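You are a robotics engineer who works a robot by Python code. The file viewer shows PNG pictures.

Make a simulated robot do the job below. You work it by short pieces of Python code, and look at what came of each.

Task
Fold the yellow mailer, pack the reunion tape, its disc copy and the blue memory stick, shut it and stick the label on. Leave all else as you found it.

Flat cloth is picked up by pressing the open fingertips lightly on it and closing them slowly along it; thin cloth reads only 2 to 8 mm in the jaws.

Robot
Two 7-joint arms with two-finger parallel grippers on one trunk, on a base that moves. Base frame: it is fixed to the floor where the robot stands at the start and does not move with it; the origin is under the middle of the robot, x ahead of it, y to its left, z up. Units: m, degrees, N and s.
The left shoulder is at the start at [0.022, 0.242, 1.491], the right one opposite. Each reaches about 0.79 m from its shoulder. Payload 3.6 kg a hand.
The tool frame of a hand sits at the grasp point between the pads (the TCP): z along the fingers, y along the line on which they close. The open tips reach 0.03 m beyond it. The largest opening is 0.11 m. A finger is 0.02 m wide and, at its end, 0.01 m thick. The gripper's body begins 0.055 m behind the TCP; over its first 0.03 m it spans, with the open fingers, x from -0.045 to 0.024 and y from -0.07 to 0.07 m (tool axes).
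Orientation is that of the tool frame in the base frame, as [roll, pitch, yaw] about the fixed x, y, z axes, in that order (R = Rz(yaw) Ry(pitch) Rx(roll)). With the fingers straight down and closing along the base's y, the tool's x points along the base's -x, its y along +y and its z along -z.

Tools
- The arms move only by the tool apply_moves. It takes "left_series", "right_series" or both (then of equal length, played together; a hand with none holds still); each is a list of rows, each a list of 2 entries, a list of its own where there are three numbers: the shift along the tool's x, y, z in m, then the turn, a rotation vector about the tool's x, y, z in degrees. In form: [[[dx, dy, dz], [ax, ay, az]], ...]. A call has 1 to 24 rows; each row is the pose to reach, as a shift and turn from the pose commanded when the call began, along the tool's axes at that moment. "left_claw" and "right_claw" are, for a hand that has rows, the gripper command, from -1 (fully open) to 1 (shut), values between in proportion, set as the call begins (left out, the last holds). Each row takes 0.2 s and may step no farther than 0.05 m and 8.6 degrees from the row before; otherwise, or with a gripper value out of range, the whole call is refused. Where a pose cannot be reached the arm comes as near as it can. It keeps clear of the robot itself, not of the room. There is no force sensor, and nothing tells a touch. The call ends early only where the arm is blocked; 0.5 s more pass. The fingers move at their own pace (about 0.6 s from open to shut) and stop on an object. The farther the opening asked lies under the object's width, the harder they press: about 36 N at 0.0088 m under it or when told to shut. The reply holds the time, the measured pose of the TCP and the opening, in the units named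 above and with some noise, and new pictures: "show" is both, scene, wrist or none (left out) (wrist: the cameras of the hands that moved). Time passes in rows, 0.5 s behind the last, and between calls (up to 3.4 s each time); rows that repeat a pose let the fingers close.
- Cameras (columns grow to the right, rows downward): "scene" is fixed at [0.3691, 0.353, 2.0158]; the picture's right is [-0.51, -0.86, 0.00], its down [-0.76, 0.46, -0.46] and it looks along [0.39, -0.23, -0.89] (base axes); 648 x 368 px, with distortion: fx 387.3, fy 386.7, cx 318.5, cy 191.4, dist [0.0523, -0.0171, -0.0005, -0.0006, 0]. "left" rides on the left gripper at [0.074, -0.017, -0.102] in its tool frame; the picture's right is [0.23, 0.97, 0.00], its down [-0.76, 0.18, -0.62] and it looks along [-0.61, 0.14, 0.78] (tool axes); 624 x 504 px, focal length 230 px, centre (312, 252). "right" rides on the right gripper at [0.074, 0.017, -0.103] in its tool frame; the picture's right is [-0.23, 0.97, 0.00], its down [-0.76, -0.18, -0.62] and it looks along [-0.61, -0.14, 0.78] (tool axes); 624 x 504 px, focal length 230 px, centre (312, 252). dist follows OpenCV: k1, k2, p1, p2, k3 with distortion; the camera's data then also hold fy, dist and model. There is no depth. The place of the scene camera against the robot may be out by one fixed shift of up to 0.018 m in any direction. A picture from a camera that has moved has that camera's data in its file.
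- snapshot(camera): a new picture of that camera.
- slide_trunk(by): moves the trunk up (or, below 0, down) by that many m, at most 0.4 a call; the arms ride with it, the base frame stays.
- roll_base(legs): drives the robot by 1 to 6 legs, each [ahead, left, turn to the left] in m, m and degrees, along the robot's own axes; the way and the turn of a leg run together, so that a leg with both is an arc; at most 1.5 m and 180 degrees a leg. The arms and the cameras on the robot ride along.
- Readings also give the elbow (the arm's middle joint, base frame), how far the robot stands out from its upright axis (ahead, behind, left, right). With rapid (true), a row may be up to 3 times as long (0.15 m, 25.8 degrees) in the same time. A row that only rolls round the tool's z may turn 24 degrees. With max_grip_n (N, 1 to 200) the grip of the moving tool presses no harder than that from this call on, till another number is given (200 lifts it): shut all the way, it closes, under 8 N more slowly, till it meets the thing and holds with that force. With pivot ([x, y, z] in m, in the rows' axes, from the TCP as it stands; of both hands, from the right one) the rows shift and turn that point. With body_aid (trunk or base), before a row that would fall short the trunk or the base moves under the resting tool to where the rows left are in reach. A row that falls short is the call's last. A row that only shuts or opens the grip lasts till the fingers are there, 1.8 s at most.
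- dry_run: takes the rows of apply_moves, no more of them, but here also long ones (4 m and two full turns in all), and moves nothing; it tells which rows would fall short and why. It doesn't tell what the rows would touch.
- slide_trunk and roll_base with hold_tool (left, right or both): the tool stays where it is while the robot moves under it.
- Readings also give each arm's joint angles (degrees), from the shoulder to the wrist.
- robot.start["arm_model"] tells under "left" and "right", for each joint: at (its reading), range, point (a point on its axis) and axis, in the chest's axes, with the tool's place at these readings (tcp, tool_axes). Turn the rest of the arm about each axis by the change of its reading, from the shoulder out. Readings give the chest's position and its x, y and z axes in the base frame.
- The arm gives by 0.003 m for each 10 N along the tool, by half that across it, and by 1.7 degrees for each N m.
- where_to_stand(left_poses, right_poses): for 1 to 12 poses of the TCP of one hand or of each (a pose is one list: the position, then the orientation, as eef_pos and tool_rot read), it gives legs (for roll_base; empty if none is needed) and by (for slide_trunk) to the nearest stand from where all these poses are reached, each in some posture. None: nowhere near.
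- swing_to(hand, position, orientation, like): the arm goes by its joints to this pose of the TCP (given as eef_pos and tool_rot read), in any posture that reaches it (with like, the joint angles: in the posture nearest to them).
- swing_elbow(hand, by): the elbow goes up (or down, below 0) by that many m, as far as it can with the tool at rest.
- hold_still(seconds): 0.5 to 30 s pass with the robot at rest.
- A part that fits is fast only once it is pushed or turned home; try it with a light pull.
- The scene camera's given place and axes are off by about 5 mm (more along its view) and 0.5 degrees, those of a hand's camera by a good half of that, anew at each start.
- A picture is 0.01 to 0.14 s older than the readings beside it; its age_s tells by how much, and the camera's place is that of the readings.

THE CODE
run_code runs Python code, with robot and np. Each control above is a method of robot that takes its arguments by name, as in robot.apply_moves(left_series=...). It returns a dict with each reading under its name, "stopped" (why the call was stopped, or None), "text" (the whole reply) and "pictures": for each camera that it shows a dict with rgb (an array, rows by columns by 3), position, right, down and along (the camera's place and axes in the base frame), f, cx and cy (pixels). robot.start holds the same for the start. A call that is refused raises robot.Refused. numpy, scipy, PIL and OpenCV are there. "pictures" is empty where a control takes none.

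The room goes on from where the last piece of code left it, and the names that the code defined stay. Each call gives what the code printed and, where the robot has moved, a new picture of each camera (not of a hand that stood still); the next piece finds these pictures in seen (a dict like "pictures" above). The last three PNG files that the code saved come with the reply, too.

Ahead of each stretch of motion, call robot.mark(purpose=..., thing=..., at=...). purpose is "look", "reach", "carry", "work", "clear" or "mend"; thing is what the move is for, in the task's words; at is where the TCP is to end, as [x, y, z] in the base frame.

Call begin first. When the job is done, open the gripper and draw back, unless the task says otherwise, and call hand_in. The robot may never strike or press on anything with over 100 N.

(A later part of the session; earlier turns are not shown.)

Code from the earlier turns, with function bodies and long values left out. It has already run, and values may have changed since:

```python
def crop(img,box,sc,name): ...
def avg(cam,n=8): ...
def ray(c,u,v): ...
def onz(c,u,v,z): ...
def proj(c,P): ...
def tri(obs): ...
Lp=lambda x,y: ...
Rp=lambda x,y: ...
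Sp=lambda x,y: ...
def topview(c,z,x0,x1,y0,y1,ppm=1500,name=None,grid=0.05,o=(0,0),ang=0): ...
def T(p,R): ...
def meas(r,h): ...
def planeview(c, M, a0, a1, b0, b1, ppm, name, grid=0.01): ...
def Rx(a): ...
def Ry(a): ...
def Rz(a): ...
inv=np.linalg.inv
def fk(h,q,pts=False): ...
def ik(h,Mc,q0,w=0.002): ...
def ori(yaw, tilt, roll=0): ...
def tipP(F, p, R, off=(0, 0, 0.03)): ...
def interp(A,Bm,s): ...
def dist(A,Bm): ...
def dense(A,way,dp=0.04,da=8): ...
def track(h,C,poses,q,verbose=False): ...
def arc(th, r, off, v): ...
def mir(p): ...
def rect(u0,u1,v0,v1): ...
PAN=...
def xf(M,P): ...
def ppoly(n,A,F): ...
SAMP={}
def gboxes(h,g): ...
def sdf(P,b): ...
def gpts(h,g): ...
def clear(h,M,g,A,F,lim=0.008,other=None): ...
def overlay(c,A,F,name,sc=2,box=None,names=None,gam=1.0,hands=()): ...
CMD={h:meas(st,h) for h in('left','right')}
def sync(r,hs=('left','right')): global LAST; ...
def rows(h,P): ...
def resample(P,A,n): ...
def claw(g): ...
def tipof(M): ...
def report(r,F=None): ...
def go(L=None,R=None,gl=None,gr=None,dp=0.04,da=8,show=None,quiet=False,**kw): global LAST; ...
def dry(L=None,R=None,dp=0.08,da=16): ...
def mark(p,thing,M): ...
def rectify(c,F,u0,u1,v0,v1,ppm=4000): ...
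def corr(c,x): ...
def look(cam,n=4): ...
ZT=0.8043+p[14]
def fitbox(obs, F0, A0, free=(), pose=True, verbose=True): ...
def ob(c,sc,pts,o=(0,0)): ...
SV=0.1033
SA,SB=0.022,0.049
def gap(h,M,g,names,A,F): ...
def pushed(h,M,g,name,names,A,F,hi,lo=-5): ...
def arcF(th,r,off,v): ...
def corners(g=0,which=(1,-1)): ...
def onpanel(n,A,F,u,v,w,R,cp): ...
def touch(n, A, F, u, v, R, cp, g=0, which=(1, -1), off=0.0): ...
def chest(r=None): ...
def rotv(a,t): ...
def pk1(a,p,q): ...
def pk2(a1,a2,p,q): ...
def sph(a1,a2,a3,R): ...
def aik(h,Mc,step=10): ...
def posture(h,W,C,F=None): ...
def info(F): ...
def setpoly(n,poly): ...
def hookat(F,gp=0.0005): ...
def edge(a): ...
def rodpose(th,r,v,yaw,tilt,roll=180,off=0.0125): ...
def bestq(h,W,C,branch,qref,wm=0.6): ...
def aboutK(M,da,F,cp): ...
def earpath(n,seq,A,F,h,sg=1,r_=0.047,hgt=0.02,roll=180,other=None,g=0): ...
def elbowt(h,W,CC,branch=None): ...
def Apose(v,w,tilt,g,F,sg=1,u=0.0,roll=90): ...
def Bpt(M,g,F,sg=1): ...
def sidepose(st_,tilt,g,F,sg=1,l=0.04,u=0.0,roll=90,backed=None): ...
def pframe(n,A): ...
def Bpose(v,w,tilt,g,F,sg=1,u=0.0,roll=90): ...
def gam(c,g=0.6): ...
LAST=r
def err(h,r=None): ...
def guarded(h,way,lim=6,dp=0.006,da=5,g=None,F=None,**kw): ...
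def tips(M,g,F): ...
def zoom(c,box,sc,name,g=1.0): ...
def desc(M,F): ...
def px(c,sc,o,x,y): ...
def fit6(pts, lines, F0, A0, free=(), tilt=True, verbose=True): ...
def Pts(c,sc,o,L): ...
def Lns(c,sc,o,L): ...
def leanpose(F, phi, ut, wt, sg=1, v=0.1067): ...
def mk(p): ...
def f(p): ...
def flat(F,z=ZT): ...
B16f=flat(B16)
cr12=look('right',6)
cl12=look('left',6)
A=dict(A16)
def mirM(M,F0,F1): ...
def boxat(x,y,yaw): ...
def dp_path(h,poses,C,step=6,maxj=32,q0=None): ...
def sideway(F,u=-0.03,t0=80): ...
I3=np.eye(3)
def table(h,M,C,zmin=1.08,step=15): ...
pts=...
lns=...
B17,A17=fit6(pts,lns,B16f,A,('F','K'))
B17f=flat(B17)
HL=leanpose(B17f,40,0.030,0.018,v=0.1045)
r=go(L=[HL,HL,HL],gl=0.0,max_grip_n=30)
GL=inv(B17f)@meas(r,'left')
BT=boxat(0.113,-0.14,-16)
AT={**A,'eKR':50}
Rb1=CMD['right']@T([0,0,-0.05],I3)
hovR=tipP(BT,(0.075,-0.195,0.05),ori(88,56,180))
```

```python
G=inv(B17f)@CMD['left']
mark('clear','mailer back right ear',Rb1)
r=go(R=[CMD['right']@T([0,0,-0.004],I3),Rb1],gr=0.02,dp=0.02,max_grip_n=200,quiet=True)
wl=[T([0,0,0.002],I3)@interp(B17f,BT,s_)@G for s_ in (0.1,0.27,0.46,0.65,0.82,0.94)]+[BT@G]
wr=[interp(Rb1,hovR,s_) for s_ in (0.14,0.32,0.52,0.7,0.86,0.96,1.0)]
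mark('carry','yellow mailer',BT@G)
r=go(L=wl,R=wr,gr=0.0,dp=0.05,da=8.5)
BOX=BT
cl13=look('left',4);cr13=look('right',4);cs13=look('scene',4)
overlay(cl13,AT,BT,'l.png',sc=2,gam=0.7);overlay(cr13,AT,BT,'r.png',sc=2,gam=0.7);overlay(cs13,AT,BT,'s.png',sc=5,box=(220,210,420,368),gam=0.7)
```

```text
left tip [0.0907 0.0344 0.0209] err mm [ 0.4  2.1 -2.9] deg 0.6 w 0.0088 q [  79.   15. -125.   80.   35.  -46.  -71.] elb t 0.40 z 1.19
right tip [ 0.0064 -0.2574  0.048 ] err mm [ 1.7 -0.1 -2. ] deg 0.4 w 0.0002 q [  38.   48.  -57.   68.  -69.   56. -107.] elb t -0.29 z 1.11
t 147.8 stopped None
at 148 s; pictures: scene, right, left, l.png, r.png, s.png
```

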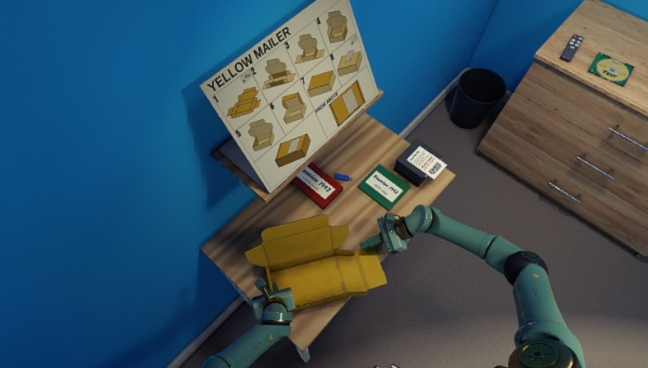

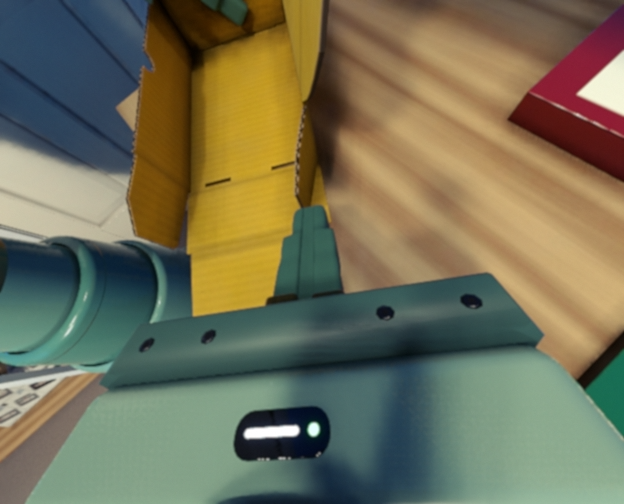

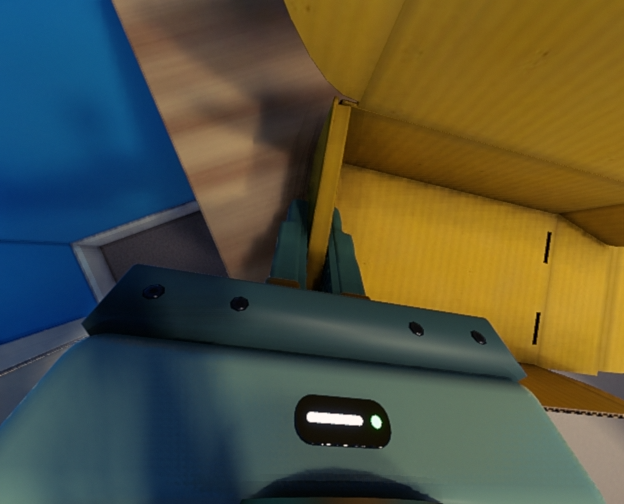

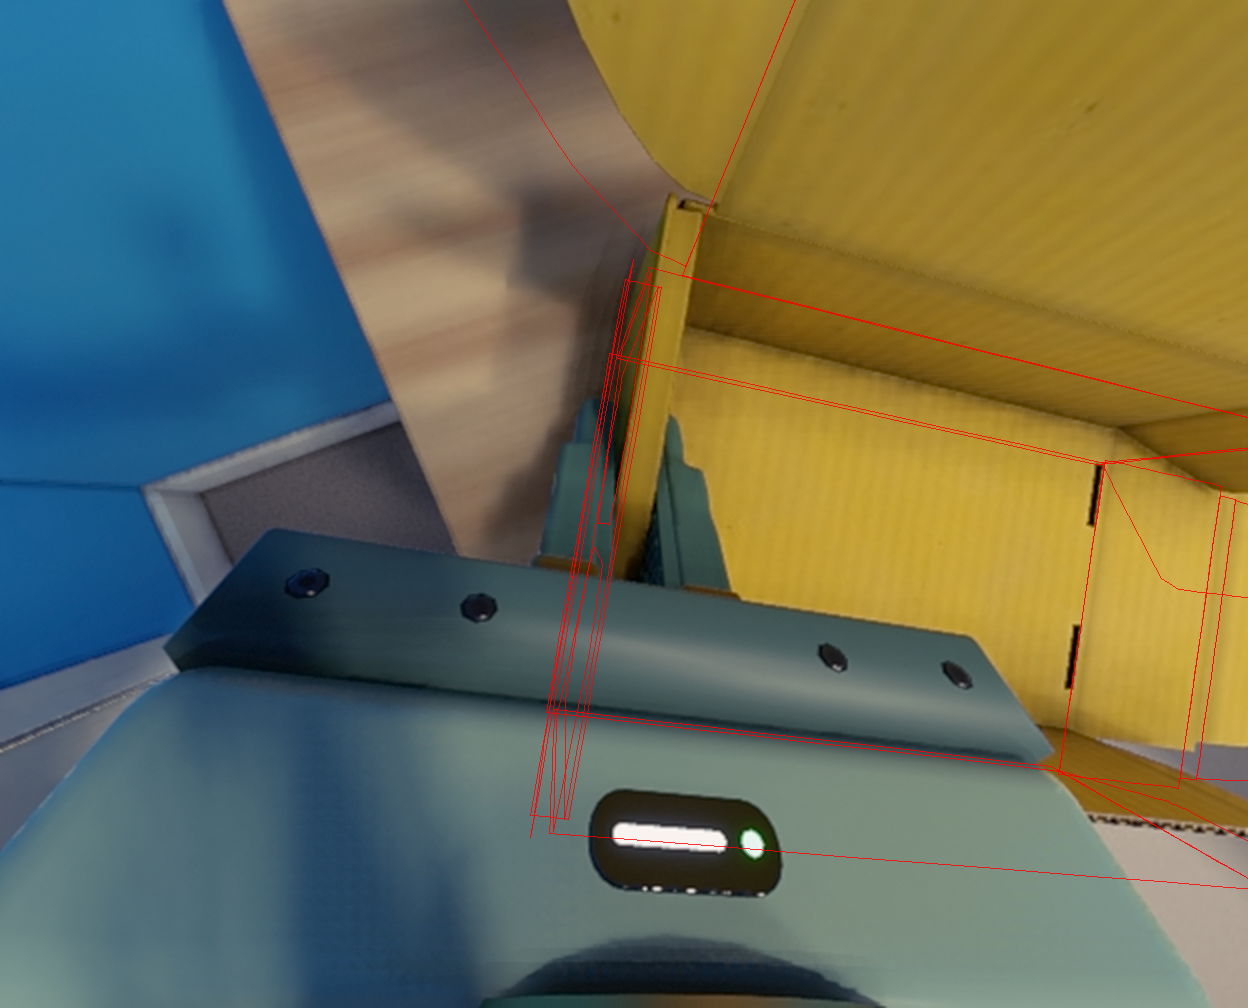

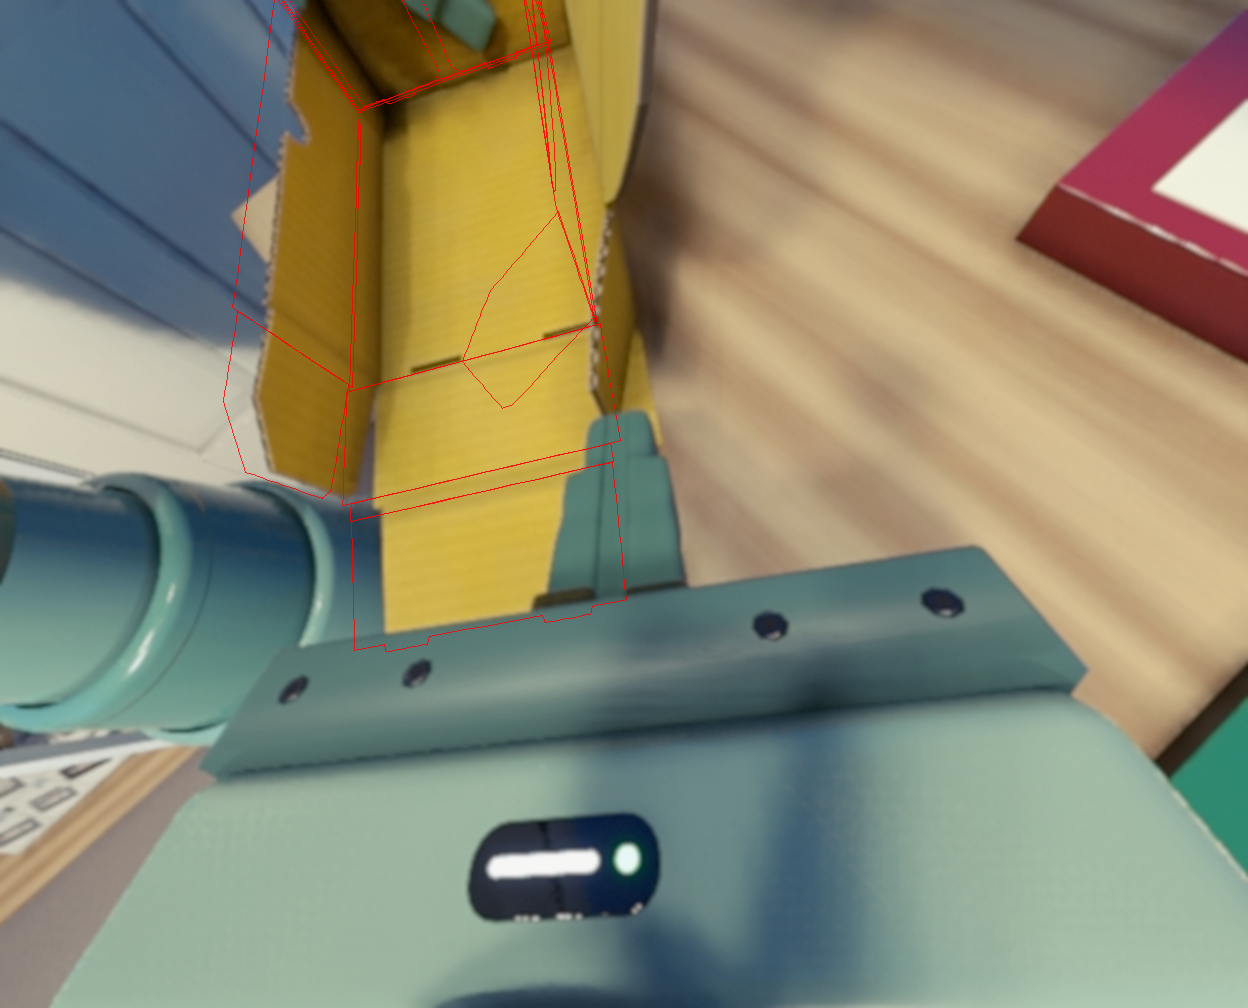

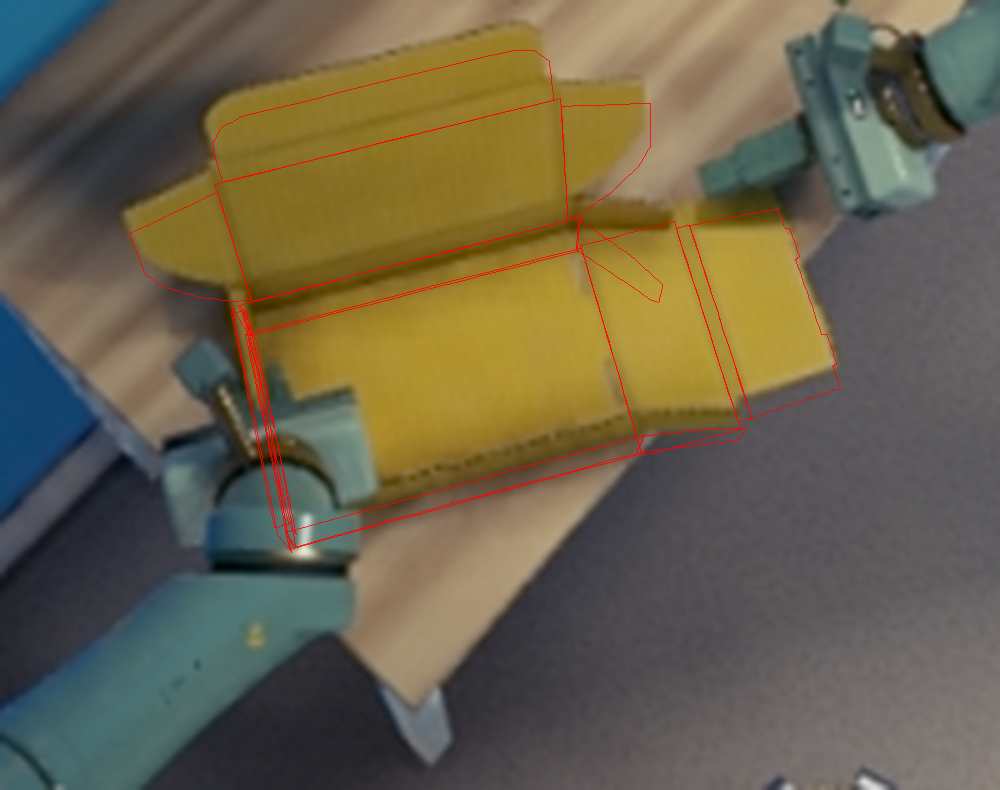

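```python
pts=Pts(cr13,2,(0,0),[(590,326,'base',(SB,-SV,0)),(544,336,'base',(SA,-SV,0)),(461,359,'base',(-SA,-SV,0)),(412,371,'base',(-SB,-SV,0)),(258,400,'eFR',(-0.1235,-0.146,0)),(270,468,'eFR',(-0.11,-0.17,0)),(594,392,'eKR',(0.1235,-0.146,0))])+Pts(cl13,2,(0,0),[(1100,465,'base',(SB,-SV,0)),(1092,525,'base',(SA,-SV,0)),(1077,626,'base',(-SA,-SV,0)),(1069,688,'base',(-SB,-SV,0))])+Pts(cs13,5,(220,210),[(124,216,'wL',(0.235,0.152,0)),(642,80,'wR',(0.235,-0.152,0))])
lns=Lns(cr13,2,(0,0),[(385,120,'Fc'),(378,375,'Fc'),(283,170,'Ft'),(269,300,'Ft'),(575,60,'Kc')])+Lns(cl13,2,(0,0),[(690,327,'Kc'),(1110,428,'Kc'),(730,220,'Kt'),(1245,368,'Kt')])
B18,A18=fit6(pts,lns,BT,{**AT,'eKR':15},('F','K','eFR','eKR','lid'))
info(B18);B18f=flat(B18);BOX=B18f;A=A18
print(desc(meas(LAST,'left'),B18f),desc(meas(LAST,'right'),B18f))
overlay(cr13,A,B18,'r.png',sc=3,box=(100,0,400,330),gam=0.7)
oth=('left',CMD['left'],0.01)
E1R=earpath('eKR',[(A['eKR'],92,54,0.012),(A['eKR']+8,91,54,0),(48,90,53,0),(72,88,52,0),(96,86,50,0),(118,84,49,0),(134,82,48,0),(146,80,48,0)],A,B18f,'right',sg=-1,other=oth)
for M in E1R: print(posture('right',M,chest()))
```

```text
shift mm [20.1 -8.   1.8] yaw/rx/ry [-1.54  2.43  5.87] {'F': 88.0, 'K': 98.8, 'eFR': -12.9, 'eKR': 13.4, 'lid': -16.4} res [  4.9   6.5   1.2   6.2  -0.2   2.1  -1.7   0.7  -0.6   2.1   0.2   4.9  -0.7 -22.1  -5.5   1.5  -2.9   0.8   2.1   0.2   4.5   1.3   6.   -4.3   5.9   1.6
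   2.9   0.9  -0.5  -2.   -5.6  -5.9   3.8   0.6   7.7]
yaw -17.3 centre in table frame [ 0.1256 -0.1576  0.003 ]
tip [0.014 0.115 0.021] tilt 40 head 1 xaxis [0.77 0.01 0.64] tip [ 0.061 -0.185  0.048] tilt 56 head 89 xaxis [0.   0.56 0.83]
eKR 13.421938779469478 [ 0.0742 -0.157   0.0198] []
eKR 21.421938779469478 [ 0.0563 -0.1537  0.017 ] ['eKR/tip- -1']
eKR 48 [ 0.0362 -0.1453  0.0139] ['eKR/tip- -1', 'oR/tip+ 6', 'table/tip- 7']
eKR 72 [ 0.0225 -0.1292  0.0117] ['eKR/tip- -0', 'oR/tip+ 4', 'table/tip+ 5']
eKR 96 [ 0.0171 -0.1085  0.0109] ['base/tip- 5', 'eKR/tip+ -1', 'oR/tip- 3', 'table/tip+ 4']
eKR 118 [ 0.0182 -0.0933  0.011 ] ['base/tip- 4', 'eKR/tip+ -1', 'oR/tip+ 8', 'table/tip- 5']
eKR 134 [ 0.0225 -0.0821  0.0117] ['base/tip- 4', 'eKR/tip+ -0', 'wR/body 2', 'table/tip+ 6']
eKR 146 [ 0.0279 -0.0742  0.0125] ['base/tip- 5', 'eKR/tip+ -1', 'wR/body -4', 'table/tip+ 6']
d 0.56 | + elb z 1.02-1.19 best mg 53 [49, 41, -74, 55, -58, 55, -116] | - elb z 1.02-1.19 best mg 48 [31, 25, -18, 55, 110, -82, 113]
d 0.54 | + elb z 1.01-1.19 best mg 60 [46, 43, -73, 62, -58, 50, -111] | - elb z 1.01-1.19 best mg 50 [28, 30, -27, 62, 114, -73, 113]
d 0.53 | + elb z 0.99-1.19 best mg 68 [44, 45, -72, 70, -62, 43, -103] | - elb z 0.99-1.19 best mg 54 [23, 31, -26, 70, 109, -70, 118]
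d 0.51 | + elb z 0.99-1.20 best mg 68 [42, 45, -72, 75, -67, 37, -93] | - elb z 0.99-1.20 best mg 51 [24, 35, -36, 75, 108, -58, 121]
d 0.50 | + elb z 0.98-1.20 best mg 66 [43, 44, -73, 78, -78, 33, -78] | - elb z 0.98-1.20 best mg 48 [35, 41, -60, 78, 110, -40, 124]
d 0.50 | + elb z 0.98-1.20 best mg 65 [43, 42, -73, 79, -86, 31, -68] | - elb z 0.98-1.21 best mg 44 [43, 42, -73, 79, 110, -31, 128]
d 0.50 | + elb z 0.98-1.20 best mg 63 [44, 40, -73, 79, -93, 30, -59] | - elb z 0.98-1.21 best mg 41 [52, 42, -86, 79, 111, -23, 131]
d 0.50 | + elb z 0.99-1.20 best mg 62 [44, 39, -73, 79, -97, 29, -54] | - elb z 0.99-1.21 best mg 44 [60, 40, -100, 79, 118, -14, 128]
at 148 s; pictures: r.png
```

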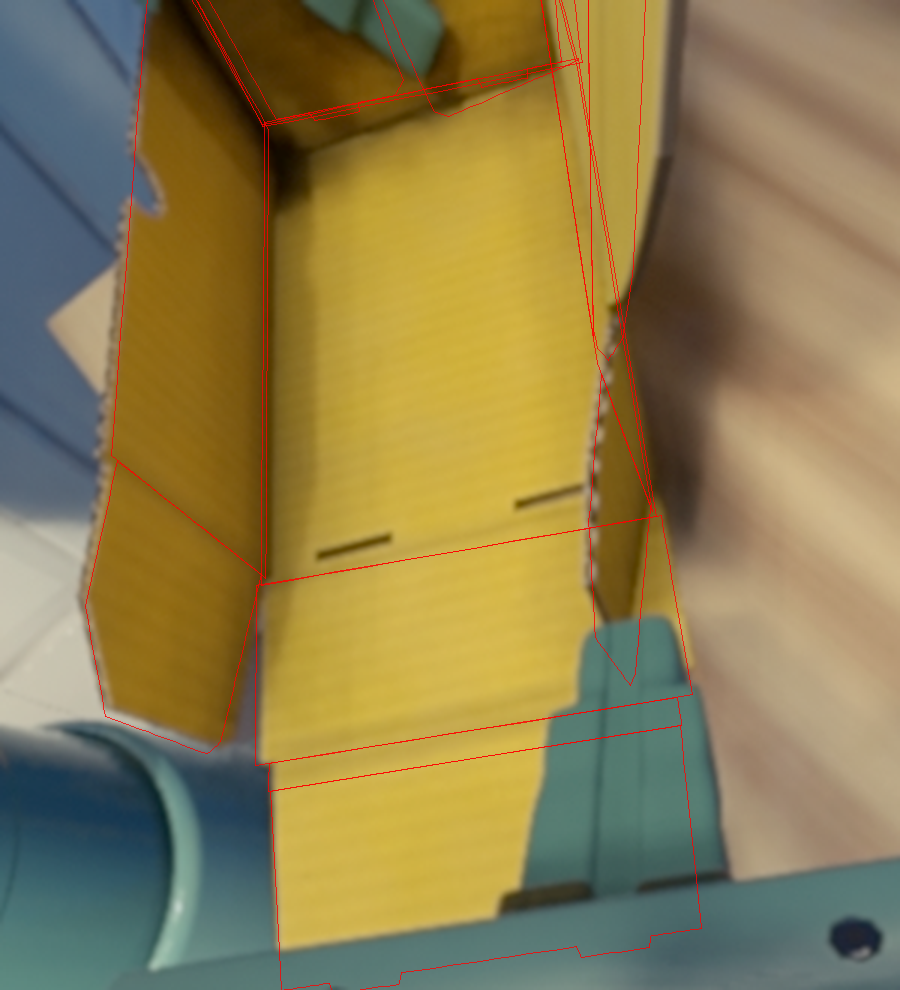

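```python
pts[6]=Pts(cr13,2,(0,0),[(594,392,'eKR',(0.11,-0.17,0))])[0]
B18,A18=fit6(pts,lns,BT,{**AT,'eKR':15},('F','K','eFR','eKR','lid'))
info(B18);B18f=flat(B18);BOX=B18f;A=A18
print(desc(meas(LAST,'left'),B18f),desc(meas(LAST,'right'),B18f))
overlay(cr13,A,B18,'r.png',sc=3,box=(100,0,400,330),gam=0.7)
overlay(cl13,A,B18,'l.png',sc=3,box=(270,40,624,440),gam=0.7)
overlay(cs13,A,B18,'s.png',sc=5,box=(220,200,420,368),gam=0.7)
```

```text
shift mm [17.5 -4.6 -0.3] yaw/rx/ry [-0.26 -0.18  0.71] {'F': 88.7, 'K': 89.5, 'eFR': -11.6, 'eKR': 14.9, 'lid': -9.9} res [ 2.5 -1.5 -1.   0.3 -1.  -0.5 -1.1 -0.2 -1.3 -0.6  0.9  1.7  0.  -0.5 -0.3 -0.  -0.5  0.5  0.1  0.4 -0.2  0.7  1.9 -1.4  2.   0.5  0.3 -0.8 -0.8 -0.6 -2.3
  0.3  0.1  1.  -1.4]
yaw -16.3 centre in table frame [ 0.1252 -0.1534  0.0009]
tip [0.018 0.111 0.021] tilt 40 head 0 xaxis [ 0.77 -0.    0.64] tip [ 0.06  -0.19   0.048] tilt 56 head 88 xaxis [0.01 0.56 0.83]
at 148 s; pictures: r.png, l.png, s.png
```

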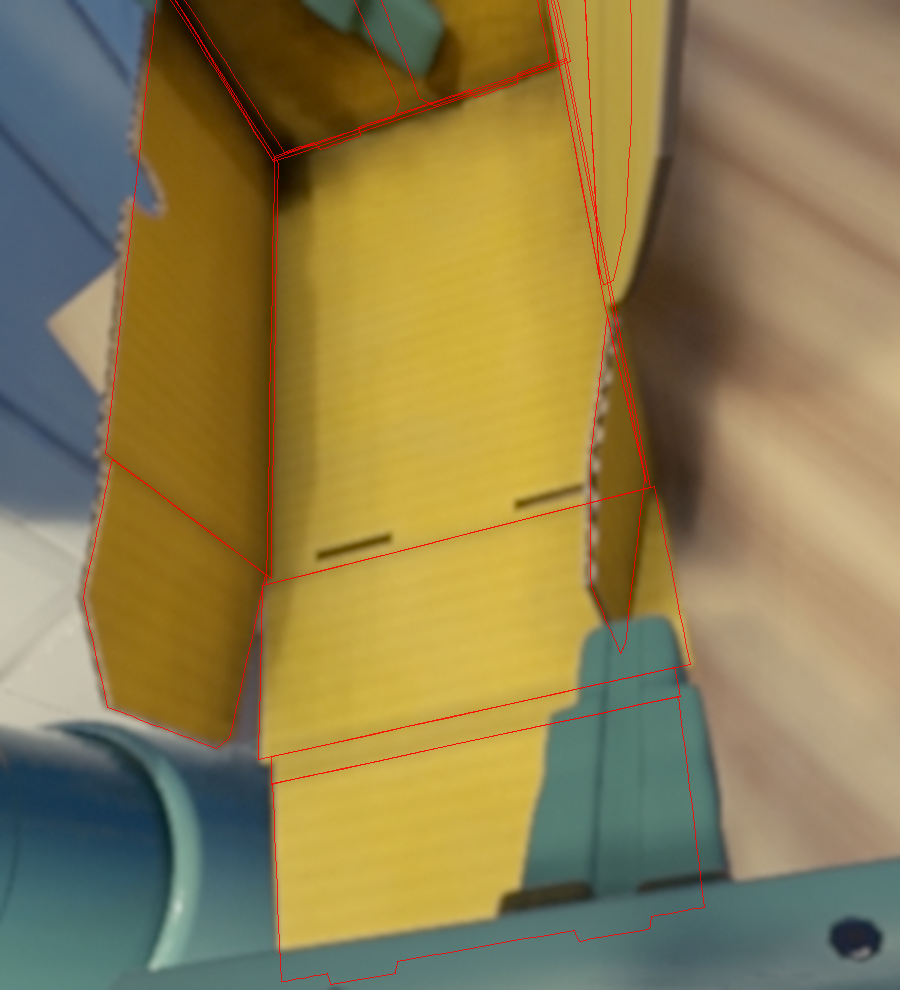

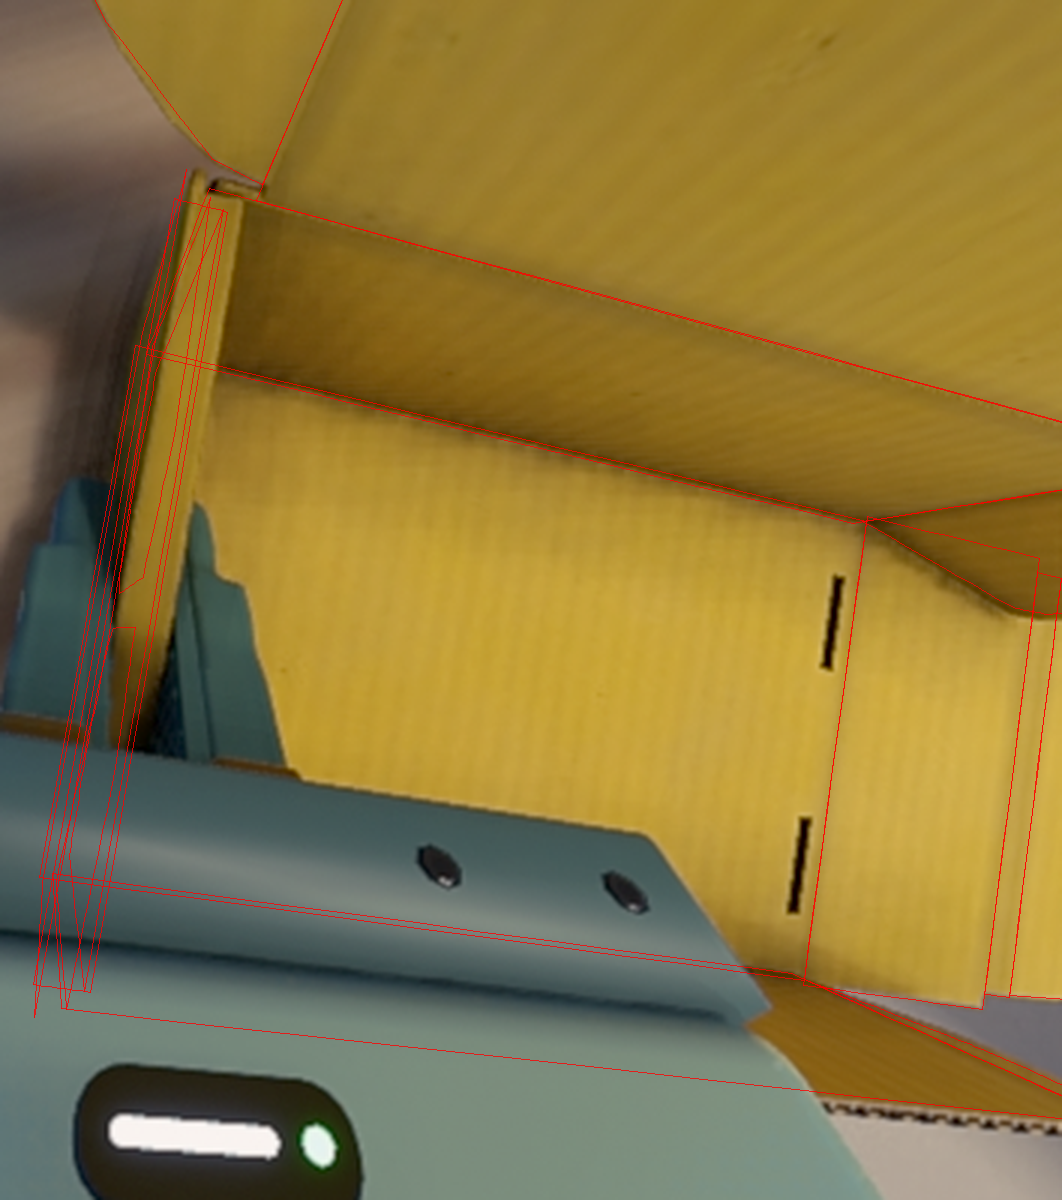

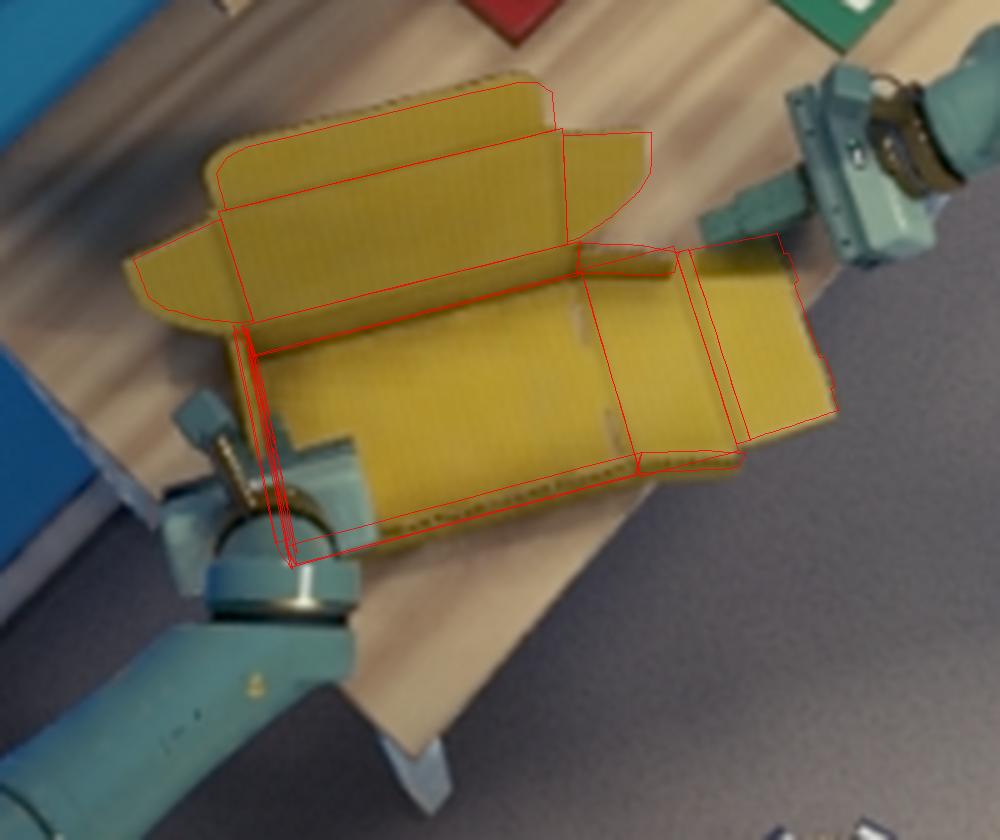

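```python
def mind(h,M,g,A,F,skip=(),parts=None):
    Mi=inv(M);G=gboxes(h,g);best=(9,None,None)
    for n in PAN:
        P=xf(Mi@F@pframe(n,A),SAMP[n])
        for k,b in G.items():
            if n in skip and k[:3] in('tip','fin'): continue
            d=sdf(P,b).min()-0.0015
            if d<best[0]: best=(d,n,k)
    return best
def earpose(n,e,yw,tl,rl,A,F,sg=-1,r_=0.047,hgt=0.02,off=0):
    su=1 if n[1]=='K' else -1
    return touch(n,{**A,n:e},F,su*(0.067+hgt),sg*(0.107+r_),ori(yw,tl,rl),np.array([0,0,0.029]),off=off)
def lead(n,M,A,F):
    # how far the finger shank would cut through the ear's plane within its outline
    P=xf(inv(M)@F@pframe(n,A),SAMP[n]);G=gboxes('right',0)
    return min(sdf(P,G[k]).min() for k in('fin+','fin-'))
for n,es in (('eKR',(120,146)),):
  for e in es:
    res=[]
    for yw in (64,70,76,82,88):
        for tl in (40,46,52,58):
            for rl in (150,165,180,195,210):
                M=earpose(n,e,yw,tl,rl,A,B18f);d=mind('right',M,0,{**A,n:e},B18f,skip=(n,'base','oR'))
                res.append((round(d[0]*1000,1),yw,tl,rl,d[1:],round(lead(n,M,{**A,n:e},B18f)*1000)))
    print(n,e,sorted(res,key=lambda x:-x[0])[:8])
```

```text
eKR 120 [(np.float64(19.0), 82, 58, 180, ('eFR', 'body'), 21), (np.float64(16.0), 88, 58, 180, ('wR', 'body'), 20), (np.float64(11.5), 82, 52, 180, ('wR', 'body'), 20), (np.float64(9.6), 76, 58, 165, ('wR', 'body'), 22), (np.float64(9.5), 76, 52, 180, ('eFR', 'body'), 21), (np.float64(9.4), 76, 58, 180, ('eFR', 'body'), 23), (np.float64(8.4), 64, 46, 210, ('wR', 'cam'), 20), (np.float64(7.5), 76, 46, 180, ('wR', 'body'), 19)]
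eKR 146 [(np.float64(10.2), 76, 58, 180, ('wR', 'body'), 15), (np.float64(6.1), 82, 58, 180, ('wR', 'body'), 13), (np.float64(4.4), 70, 52, 180, ('eFR', 'body'), 16), (np.float64(4.0), 76, 58, 195, ('wR', 'cam'), 16), (np.float64(3.7), 70, 58, 180, ('eFR', 'body'), 17), (np.float64(3.2), 64, 52, 165, ('eFR', 'body'), 17), (np.float64(2.5), 64, 52, 150, ('F', 'body'), 17), (np.float64(2.4), 88, 58, 180, ('wR', 'body'), 11)]
at 148 s; pictures: none, as the robot has not moved
```

```python
E1R=earpath('eKR',[(15,92,56,0.010),(25,91,56,0),(50,89,57,0),(75,86,58,0),(100,83,58,0),(120,80,58,0),(135,77,58,0),(147,75,58,0)],A,B18f,'right',sg=-1,other=oth)
pre=tipP(B18f,(0.083,-0.18,0.028),ori(91,56,180))
print(clear('right',pre,0,A,B18f))
A2={**A,'eKR':82}
for rl in (180,210,150):
    print('roll',rl)
    E2R=earpath('eFR',[(-12,66,44,0.01),(8,68,44,0),(32,72,44,0),(56,78,44,0),(80,84,44,0),(105,90,44,0),(126,95,42,0),(145,98,40,0)],A2,B18f,'right',sg=-1,other=oth,roll=rl)
dry(R=[pre]+E1R)
```

```text
eKR 15 [ 0.0754 -0.157   0.0184] []
eKR 25 [ 0.0576 -0.1536  0.0185] ['eKR/tip- -1']
eKR 50 [ 0.038  -0.1445  0.0187] ['eKR/tip- -2']
eKR 75 [ 0.024  -0.1265  0.0189] ['eKR/tip- -0']
eKR 100 [ 0.0199 -0.1041  0.0189] ['eKR/tip+ -1']
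eKR 120 [ 0.0224 -0.09    0.0189] ['eKR/tip+ -1']
eKR 135 [ 0.0272 -0.0798  0.0188] ['eKR/tip+ 0']
eKR 147 [ 0.033  -0.0725  0.0188] ['eKR/tip+ -0']
[]
roll 180
eFR -12 [-0.0978 -0.1479  0.0176] []
eFR 8 [-0.0727 -0.1546  0.0181] ['eFR/tip+ 0']
eFR 32 [-0.0524 -0.1525  0.0186] ['eFR/tip+ -1']
eFR 56 [-0.0342 -0.1413  0.0191] ['eFR/tip+ 1']
eFR 80 [-0.0225 -0.1225  0.0193] ['eFR/tip+ -0']
eFR 105 [-0.0196 -0.1034  0.0194] ['eFR/tip- 0']
eFR 126 [-0.0229 -0.0878  0.0193] ['eFR/tip- 1']
eFR 145 [-0.0306 -0.0748  0.0191] ['eFR/tip- -1']
roll 210
eFR -12 [-0.1    -0.1474  0.0175] []
eFR 8 [-0.0734 -0.1547  0.0181] ['eFR/tip+ -1']
eFR 32 [-0.0515 -0.1519  0.0186] ['eFR/tip+ -1']
eFR 56 [-0.0329 -0.1393  0.0191] ['eFR/tip+ -1']
eFR 80 [-0.0228 -0.124   0.0193] ['eFR/tip- -1']
eFR 105 [-0.0194 -0.1041  0.0194] ['eFR/tip- -1']
eFR 126 [-0.0234 -0.0871  0.0193] ['eFR/tip- -0']
eFR 145 [-0.0327 -0.0734  0.019 ] ['eFR/tip- -1']
roll 150
eFR -12 [-0.0989 -0.1477  0.0175] []
eFR 8 [-0.071  -0.1543  0.0182] ['eFR/tip+ -1']
eFR 32 [-0.0509 -0.1515  0.0187] ['eFR/tip+ -1']
eFR 56 [-0.0343 -0.1413  0.0191] ['eFR/tip+ -0']
eFR 80 [-0.0229 -0.1244  0.0193] ['eFR/tip+ -1']
eFR 105 [-0.0198 -0.1025  0.0194] ['eFR/tip+ -1']
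eFR 126 [-0.024  -0.0863  0.0193] ['eFR/tip- -1']
eFR 145 [-0.0311 -0.0746  0.0191] ['eFR/tip- -1']
9 rows: every row is in reach
at 148 s; pictures: scene
```

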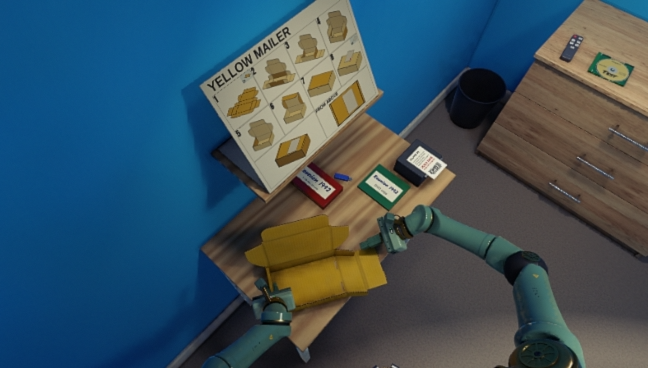

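```python
mark('work','mailer back right ear',E1R[-1])
r=go(R=[pre]+E1R,gr=0.0,dp=0.025,da=8)
r=robot.hold_still(seconds=2.5);LAST=r
cl14=look('left',3);cr14=look('right',3)
overlay(cl14,{**A,'eKR':147},B18,'l.png',sc=3,box=(270,40,624,440),gam=0.7)
```

```text
left tip [0.0184 0.1118 0.0208] err mm [-0.5  2.6 -3. ] deg 0.7 w 0.0088 q [  79.   15. -125.   80.   35.  -46.  -71.] elb t 0.40 z 1.18
right tip [ 0.0365 -0.0725  0.0169] err mm [ 3.5 -0.  -1.9] deg 0.5 w 0.0002 q [ 36.  38. -64.  77. -80.  23. -72.] elb t -0.25 z 1.06
t 150.9 stopped None
at 153 s; pictures: scene, right, l.png
```

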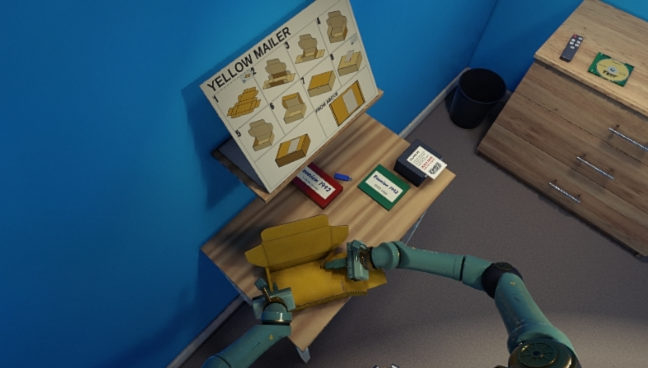

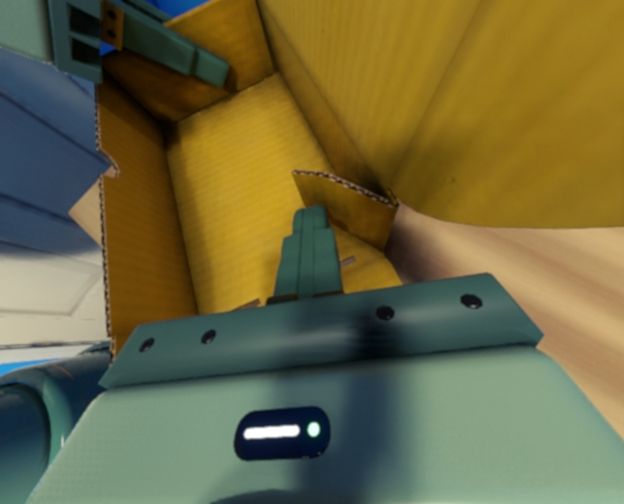

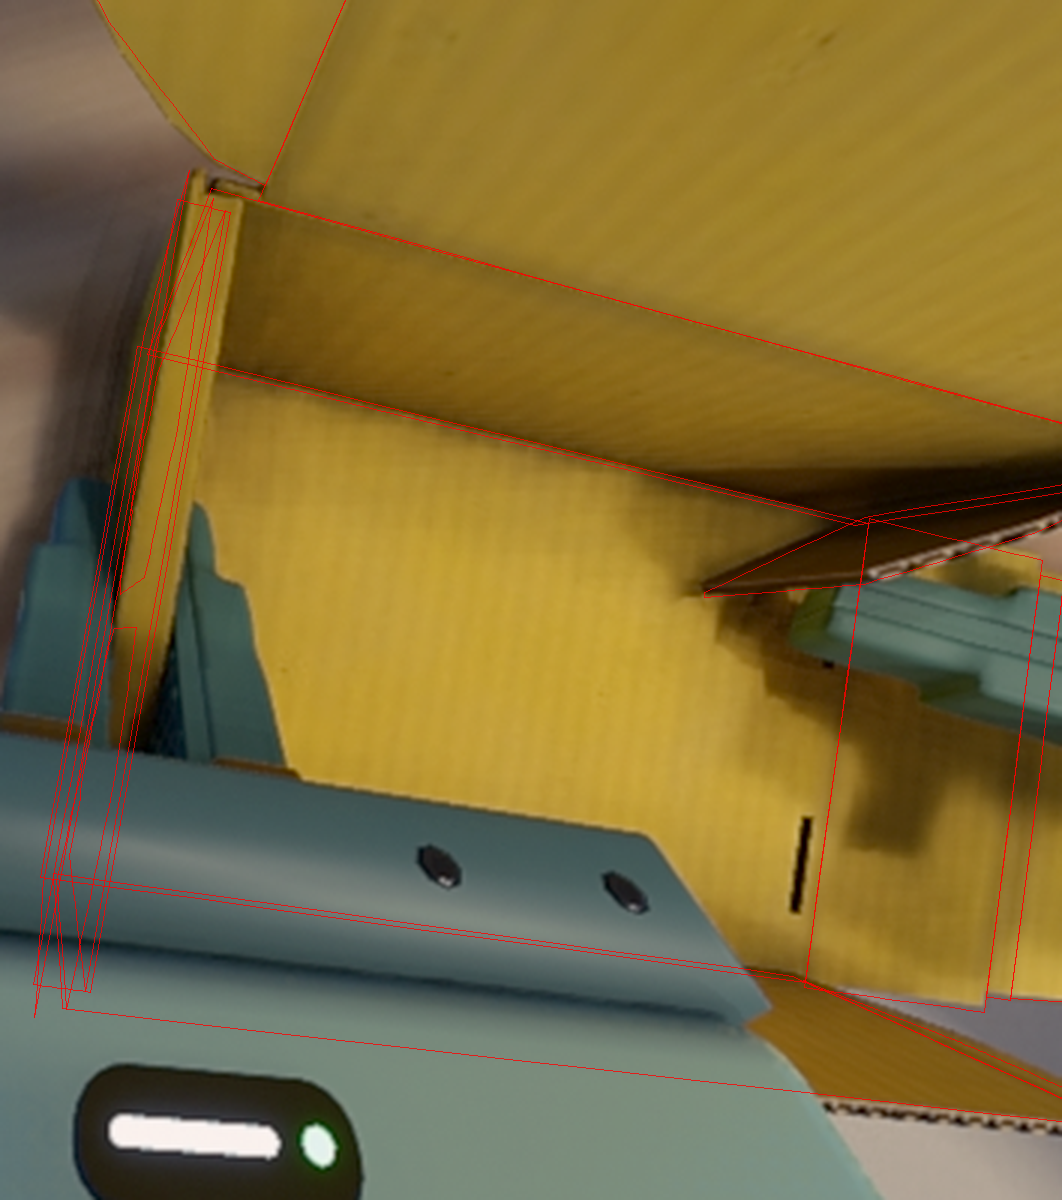

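```python
E2R=earpath('eFR',[(-12,76,52,0.009),(8,78,51,0),(32,81,50,0),(56,85,49,0),(80,89,48,0),(105,93,47,0),(126,97,46,0),(146,100,45,0)],A2,B18f,'right',sg=-1,other=oth,roll=180)
tr=[tipP(B18f,p,ori(yw,tl,180)) for p,yw,tl in [((0.016,-0.105,0.022),77,58),((0.0,-0.145,0.024),78,57),((-0.04,-0.183,0.024),77,55),((-0.085,-0.186,0.022),76,53)]]
for M in dense(CMD['right'],tr+E2R[:1],0.015,8): print(desc(M,B18f)[:45],clear('right',M,0,{**A,'eKR':100},B18f))
for M in tr+E2R: print(posture('right',M,chest()))
dry(R=tr+E2R)
```

```text
eFR -12 [-0.096  -0.1482  0.0177] ['eFR/fin+ 4']
eFR 8 [-0.0722 -0.1544  0.0183] ['eFR/tip+ -0']
eFR 32 [-0.0524 -0.1523  0.0187] ['eFR/tip+ -0']
eFR 56 [-0.0344 -0.1413  0.0191] ['eFR/tip+ 1']
eFR 80 [-0.0226 -0.1227  0.0194] ['eFR/tip+ 0']
eFR 105 [-0.0198 -0.1026  0.0194] ['eFR/tip- 0']
eFR 126 [-0.0232 -0.0873  0.0193] ['eFR/tip- 1']
eFR 146 [-0.0316 -0.0739  0.0191] ['eFR/tip- -0']
tip [ 0.027 -0.083  0.02 ] tilt 58 head 76 xa ['eKR/tip+ -6']
tip [ 0.022 -0.094  0.021] tilt 58 head 76 xa ['eKR/tip- -5']
tip [ 0.016 -0.105  0.022] tilt 58 head 77 xa ['eKR/tip- 1']
tip [ 0.011 -0.118  0.023] tilt 58 head 77 xa []
tip [ 0.005 -0.132  0.023] tilt 57 head 78 xa []
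tip [-0.    -0.145  0.024] tilt 57 head 78 xa []
tip [-0.01  -0.154  0.024] tilt 57 head 78 xa []
tip [-0.02  -0.164  0.024] tilt 56 head 78 xa []
tip [-0.03  -0.173  0.024] tilt 55 head 77 xa []
tip [-0.04  -0.183  0.024] tilt 55 head 77 xa []
tip [-0.051 -0.184  0.023] tilt 55 head 77 xa []
tip [-0.062 -0.184  0.023] tilt 54 head 77 xa []
tip [-0.074 -0.185  0.022] tilt 53 head 76 xa ['eFR/tip- 7']
tip [-0.085 -0.186  0.022] tilt 53 head 76 xa []
tip [-0.089 -0.173  0.021] tilt 53 head 76 xa ['eFR/tip+ -1']
tip [-0.092 -0.161  0.019] tilt 52 head 76 xa ['eFR/tip+ 2']
tip [-0.096 -0.148  0.018] tilt 52 head 76 xa ['eFR/fin+ 4']
d 0.49 | + elb z 0.98-1.19 best mg 62 [38, 45, -72, 82, -61, 19, -84] | - elb z 0.98-1.19 best mg 50 [24, 39, -47, 82, 107, -34, 122]
d 0.47 | + elb z 0.97-1.20 best mg 57 [45, 53, -86, 87, -30, 16, -108] | - elb z 0.97-1.20 best mg 53 [18, 44, -43, 87, 110, -36, 119]
d 0.44 | + elb z 0.97-1.20 best mg 47 [41, 61, -86, 97, -26, 10, -112] | - elb z 0.97-1.20 best mg 47 [15, 56, -51, 97, 112, -25, 117]
d 0.41 | + elb z 0.97-1.21 best mg 38 [38, 64, -88, 106, -47, 1, -88] | - elb z 0.97-1.21 best mg 38 [21, 62, -67, 106, 92, -10, 133]
d 0.40 | + elb z 0.97-1.19 best mg 37 [12, 54, -54, 107, -124, 21, -33] | - elb z 0.97-1.19 best mg 37 [54, 57, -108, 107, -41, -11, -81]
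d 0.42 | + elb z 0.97-1.20 best mg 41 [41, 59, -88, 103, -115, 7, -21] | - elb z 0.97-1.20 best mg 40 [55, 58, -107, 103, -43, -4, -82]
d 0.44 | + elb z 0.97-1.22 best mg 45 [44, 57, -87, 99, -85, 13, -55] | - elb z 0.97-1.22 best mg 41 [44, 57, -87, 99, 102, -13, 131]
d 0.45 | + elb z 0.97-1.21 best mg 51 [47, 54, -87, 93, -76, 20, -68] | - elb z 0.97-1.22 best mg 50 [47, 54, -87, 93, 114, -20, 122]
d 0.47 | + elb z 0.98-1.22 best mg 56 [50, 50, -86, 88, -75, 27, -73] | - elb z 0.98-1.22 best mg 46 [50, 50, -86, 88, 118, -27, 120]
d 0.48 | + elb z 0.98-1.22 best mg 59 [52, 46, -86, 85, -77, 32, -76] | - elb z 0.98-1.22 best mg 46 [43, 44, -72, 85, 111, -40, 126]
d 0.49 | + elb z 0.99-1.23 best mg 62 [45, 42, -73, 82, -91, 44, -77] | - elb z 0.98-1.23 best mg 46 [45, 42, -73, 82, 111, -44, 126]
d 0.49 | + elb z 0.99-1.22 best mg 62 [45, 39, -73, 82, -94, 46, -77] | - elb z 0.99-1.22 best mg 47 [54, 41, -86, 82, 117, -39, 123]
12 rows: every row is in reach
at 153 s; pictures: scene
```

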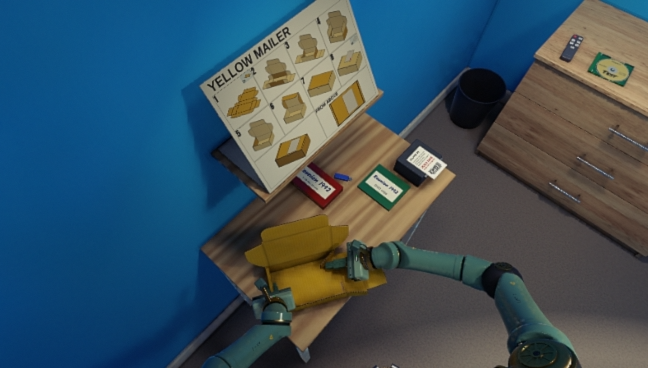

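```python
E2R=earpath('eFR',[(-12,78,38,0.013),(8,80,39,0),(32,83,40,0),(56,86,41,0),(80,89,42,0),(105,93,43,0),(126,97,43,0),(148,100,43,0)],A2,B18f,'right',sg=-1,other=oth,roll=180)
tr=[tipP(B18f,p,ori(yw,tl,180)) for p,yw,tl in [((0.016,-0.105,0.022),79,55),((-0.003,-0.145,0.024),82,50),((-0.045,-0.187,0.024),83,43),((-0.098,-0.190,0.022),80,38)]]
bad=[(desc(M,B18f)[:45],c) for M in dense(CMD['right'],tr+E2R[:1],0.012,8) for c in [clear('right',M,0,{**A,'eKR':95},B18f)] if c]
print(bad)
Q,w_=track('right',chest(),dense(CMD['right'],tr+E2R,0.03,8),LAST['right_joint angles']);print(Q.round().astype(int)[:,4:].tolist(),w_)
if not any('eFR' in str(b[1]) and ' -' in str(b[1]) for b in bad):
    mark('work','mailer front right ear',E2R[-1])
    r=go(R=tr+E2R,gr=0.0,dp=0.03,da=8)
    r=robot.hold_still(seconds=2.5);LAST=r
```

```text
eFR -12 [-0.0997 -0.1476  0.0174] ['eFR/fin+ 6']
eFR 8 [-0.0726 -0.1546  0.0181] ['eFR/tip+ -1']
eFR 32 [-0.053  -0.1528  0.0186] ['eFR/tip+ 0']
eFR 56 [-0.0349 -0.1421  0.019 ] ['eFR/tip+ -0']
eFR 80 [-0.0228 -0.1234  0.0193] ['eFR/tip+ 0']
eFR 105 [-0.0197 -0.1031  0.0194] ['eFR/tip- 0']
eFR 126 [-0.0231 -0.0876  0.0193] ['eFR/tip- 1', 'eKR/fin+ 8']
eFR 148 [-0.0325 -0.0728  0.0191] ['eFR/tip- -0']
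[('tip [ 0.027 -0.083  0.02 ] tilt 57 head 76 xa', ['eKR/tip+ -6']), ('tip [ 0.022 -0.094  0.021] tilt 56 head 78 xa', ['eKR/tip- -5']), ('tip [ 0.016 -0.105  0.022] tilt 55 head 79 xa', ['eKR/tip- -2']), ('tip [ 0.011 -0.115  0.022] tilt 54 head 80 xa', ['eKR/tip- 5']), ('tip [-0.098 -0.179  0.021] tilt 38 head 79 xa', ['eFR/tip+ 7']), ('tip [-0.099 -0.169  0.02 ] tilt 38 head 79 xa', ['eFR/tip+ 7']), ('tip [-0.099 -0.158  0.019] tilt 38 head 78 xa', ['eFR/fin+ 8']), ('tip [-0.1   -0.148  0.017] tilt 38 head 78 xa', ['eFR/fin+ 7'])]
[[-80, 25, -72], [-80, 27, -73], [-82, 28, -71], [-84, 29, -69], [-92, 28, -60], [-100, 29, -52], [-118, 30, -35], [-133, 34, -22], [-140, 37, -18], [-145, 41, -15], [-132, 37, -26], [-120, 37, -38], [-111, 39, -50], [-106, 42, -59], [-102, 45, -66], [-101, 48, -71], [-101, 49, -73]] 4.483806326804604e-05
left tip [0.0184 0.1115 0.0206] err mm [-0.4  2.3 -3.2] deg 0.6 w 0.0088 q [  78.   15. -125.   80.   35.  -46.  -71.] elb t 0.40 z 1.19
right tip [-0.0303 -0.0717  0.0138] err mm [ 2.3  1.1 -5.3] deg 0.2 w 0.0002 q [ 49.  39. -79.  81. -93.  44. -74.] elb t -0.26 z 1.10
t 157.2 stopped None
at 160 s; pictures: scene, right
```

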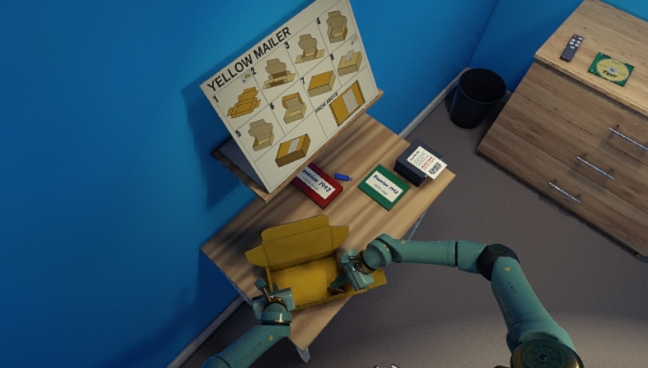

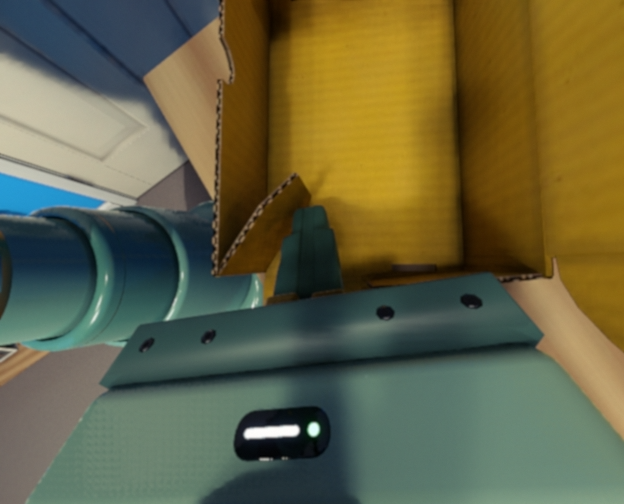

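```python
A.update(eKR=85,eFR=82)
F_=B18f
def Rpose(v,w,tilt,yw,roll,u,F=None): return tipP(F_ if F is None else F,(u,-v,w),ori(yw,tilt,roll))
def flapat(o,s,i,l,off=0.0):
    AA={'oR':o,'sR':s,'iR':i};p=xf(pframe('iR',AA),[0,-(0.182+l),-0.002-off])[0];return -p[1],p[2]
for yw,tl,rl,u in [(90,75,270,-0.035),(80,75,270,-0.035),(80,75,225,-0.035),(80,75,180,-0.035),(75,72,240,-0.035),(80,70,270,-0.035),(75,70,270,-0.035)]:
    M=Rpose(0.222,-0.022,tl,yw,rl,u);print(yw,tl,rl,clear('right',M,0,A,F_,lim=0.03),posture('right',M,chest()))
for st_ in [(0,0,0),(20,4,4),(40,8,8),(60,12,12),(80,16,16),(90,22,22)]: print(st_,np.round(flapat(*st_,0.035),3))
```

```text
90 75 270 ['iR/fin- 2', 'table/cam 4'] d 0.57 | + elb z 0.99-1.11 best mg 49 [39, 45, -94, 51, -9, 73, -78] | - elb z 0.99-1.11 best mg 27 [45, 44, -107, 51, -137, -74, 138]
80 75 270 ['iR/fin- 0', 'table/tip- 16'] d 0.55 | + elb z 0.98-1.12 best mg 60 [30, 49, -81, 62, -3, 59, -77] | - elb z 0.98-1.12 best mg 37 [44, 48, -110, 62, -126, -64, 124]
80 75 225 ['iR/tip- -0', 'table/tip+ 15'] d 0.55 | + elb z 0.98-1.12 best mg 60 [16, 45, -54, 62, -29, 59, -108] | - elb z 0.98-1.12 best mg 37 [44, 48, -110, 62, -126, -64, 79]
80 75 180 ['iR/tip- 3', 'table/tip+ 16'] d 0.55 | + elb z 0.98-1.12 best mg 35 [3, 24, -2, 62, -91, 80, -137] | - elb z 0.98-1.12 best mg 37 [44, 48, -110, 62, -126, -64, 34]
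75 72 240 ['iR/tip- -2', 'table/tip+ 17'] d 0.53 | + elb z 0.97-1.13 best mg 68 [20, 51, -67, 70, -7, 47, -99] | - elb z 0.97-1.13 best mg 35 [46, 51, -112, 70, -119, -56, 84]
80 70 270 ['iR/fin- -1', 'table/tip- 16'] d 0.53 | + elb z 0.97-1.14 best mg 66 [23, 51, -67, 68, -17, 49, -63] | - elb z 0.97-1.14 best mg 35 [48, 51, -112, 68, -128, -55, 121]
75 70 270 ['iR/fin- -1', 'table/tip- 16'] d 0.52 | + elb z 0.97-1.14 best mg 70 [20, 52, -67, 72, -8, 43, -67] | - elb z 0.97-1.14 best mg 34 [48, 52, -113, 72, -120, -52, 113]
(0, 0, 0) [ 0.217 -0.002]
(20, 4, 4) [0.209 0.04 ]
(40, 8, 8) [0.185 0.075]
(60, 12, 12) [0.149 0.097]
(80, 16, 16) [0.108 0.103]
(90, 22, 22) [0.083 0.096]
at 160 s; pictures: none, as the robot has not moved
```

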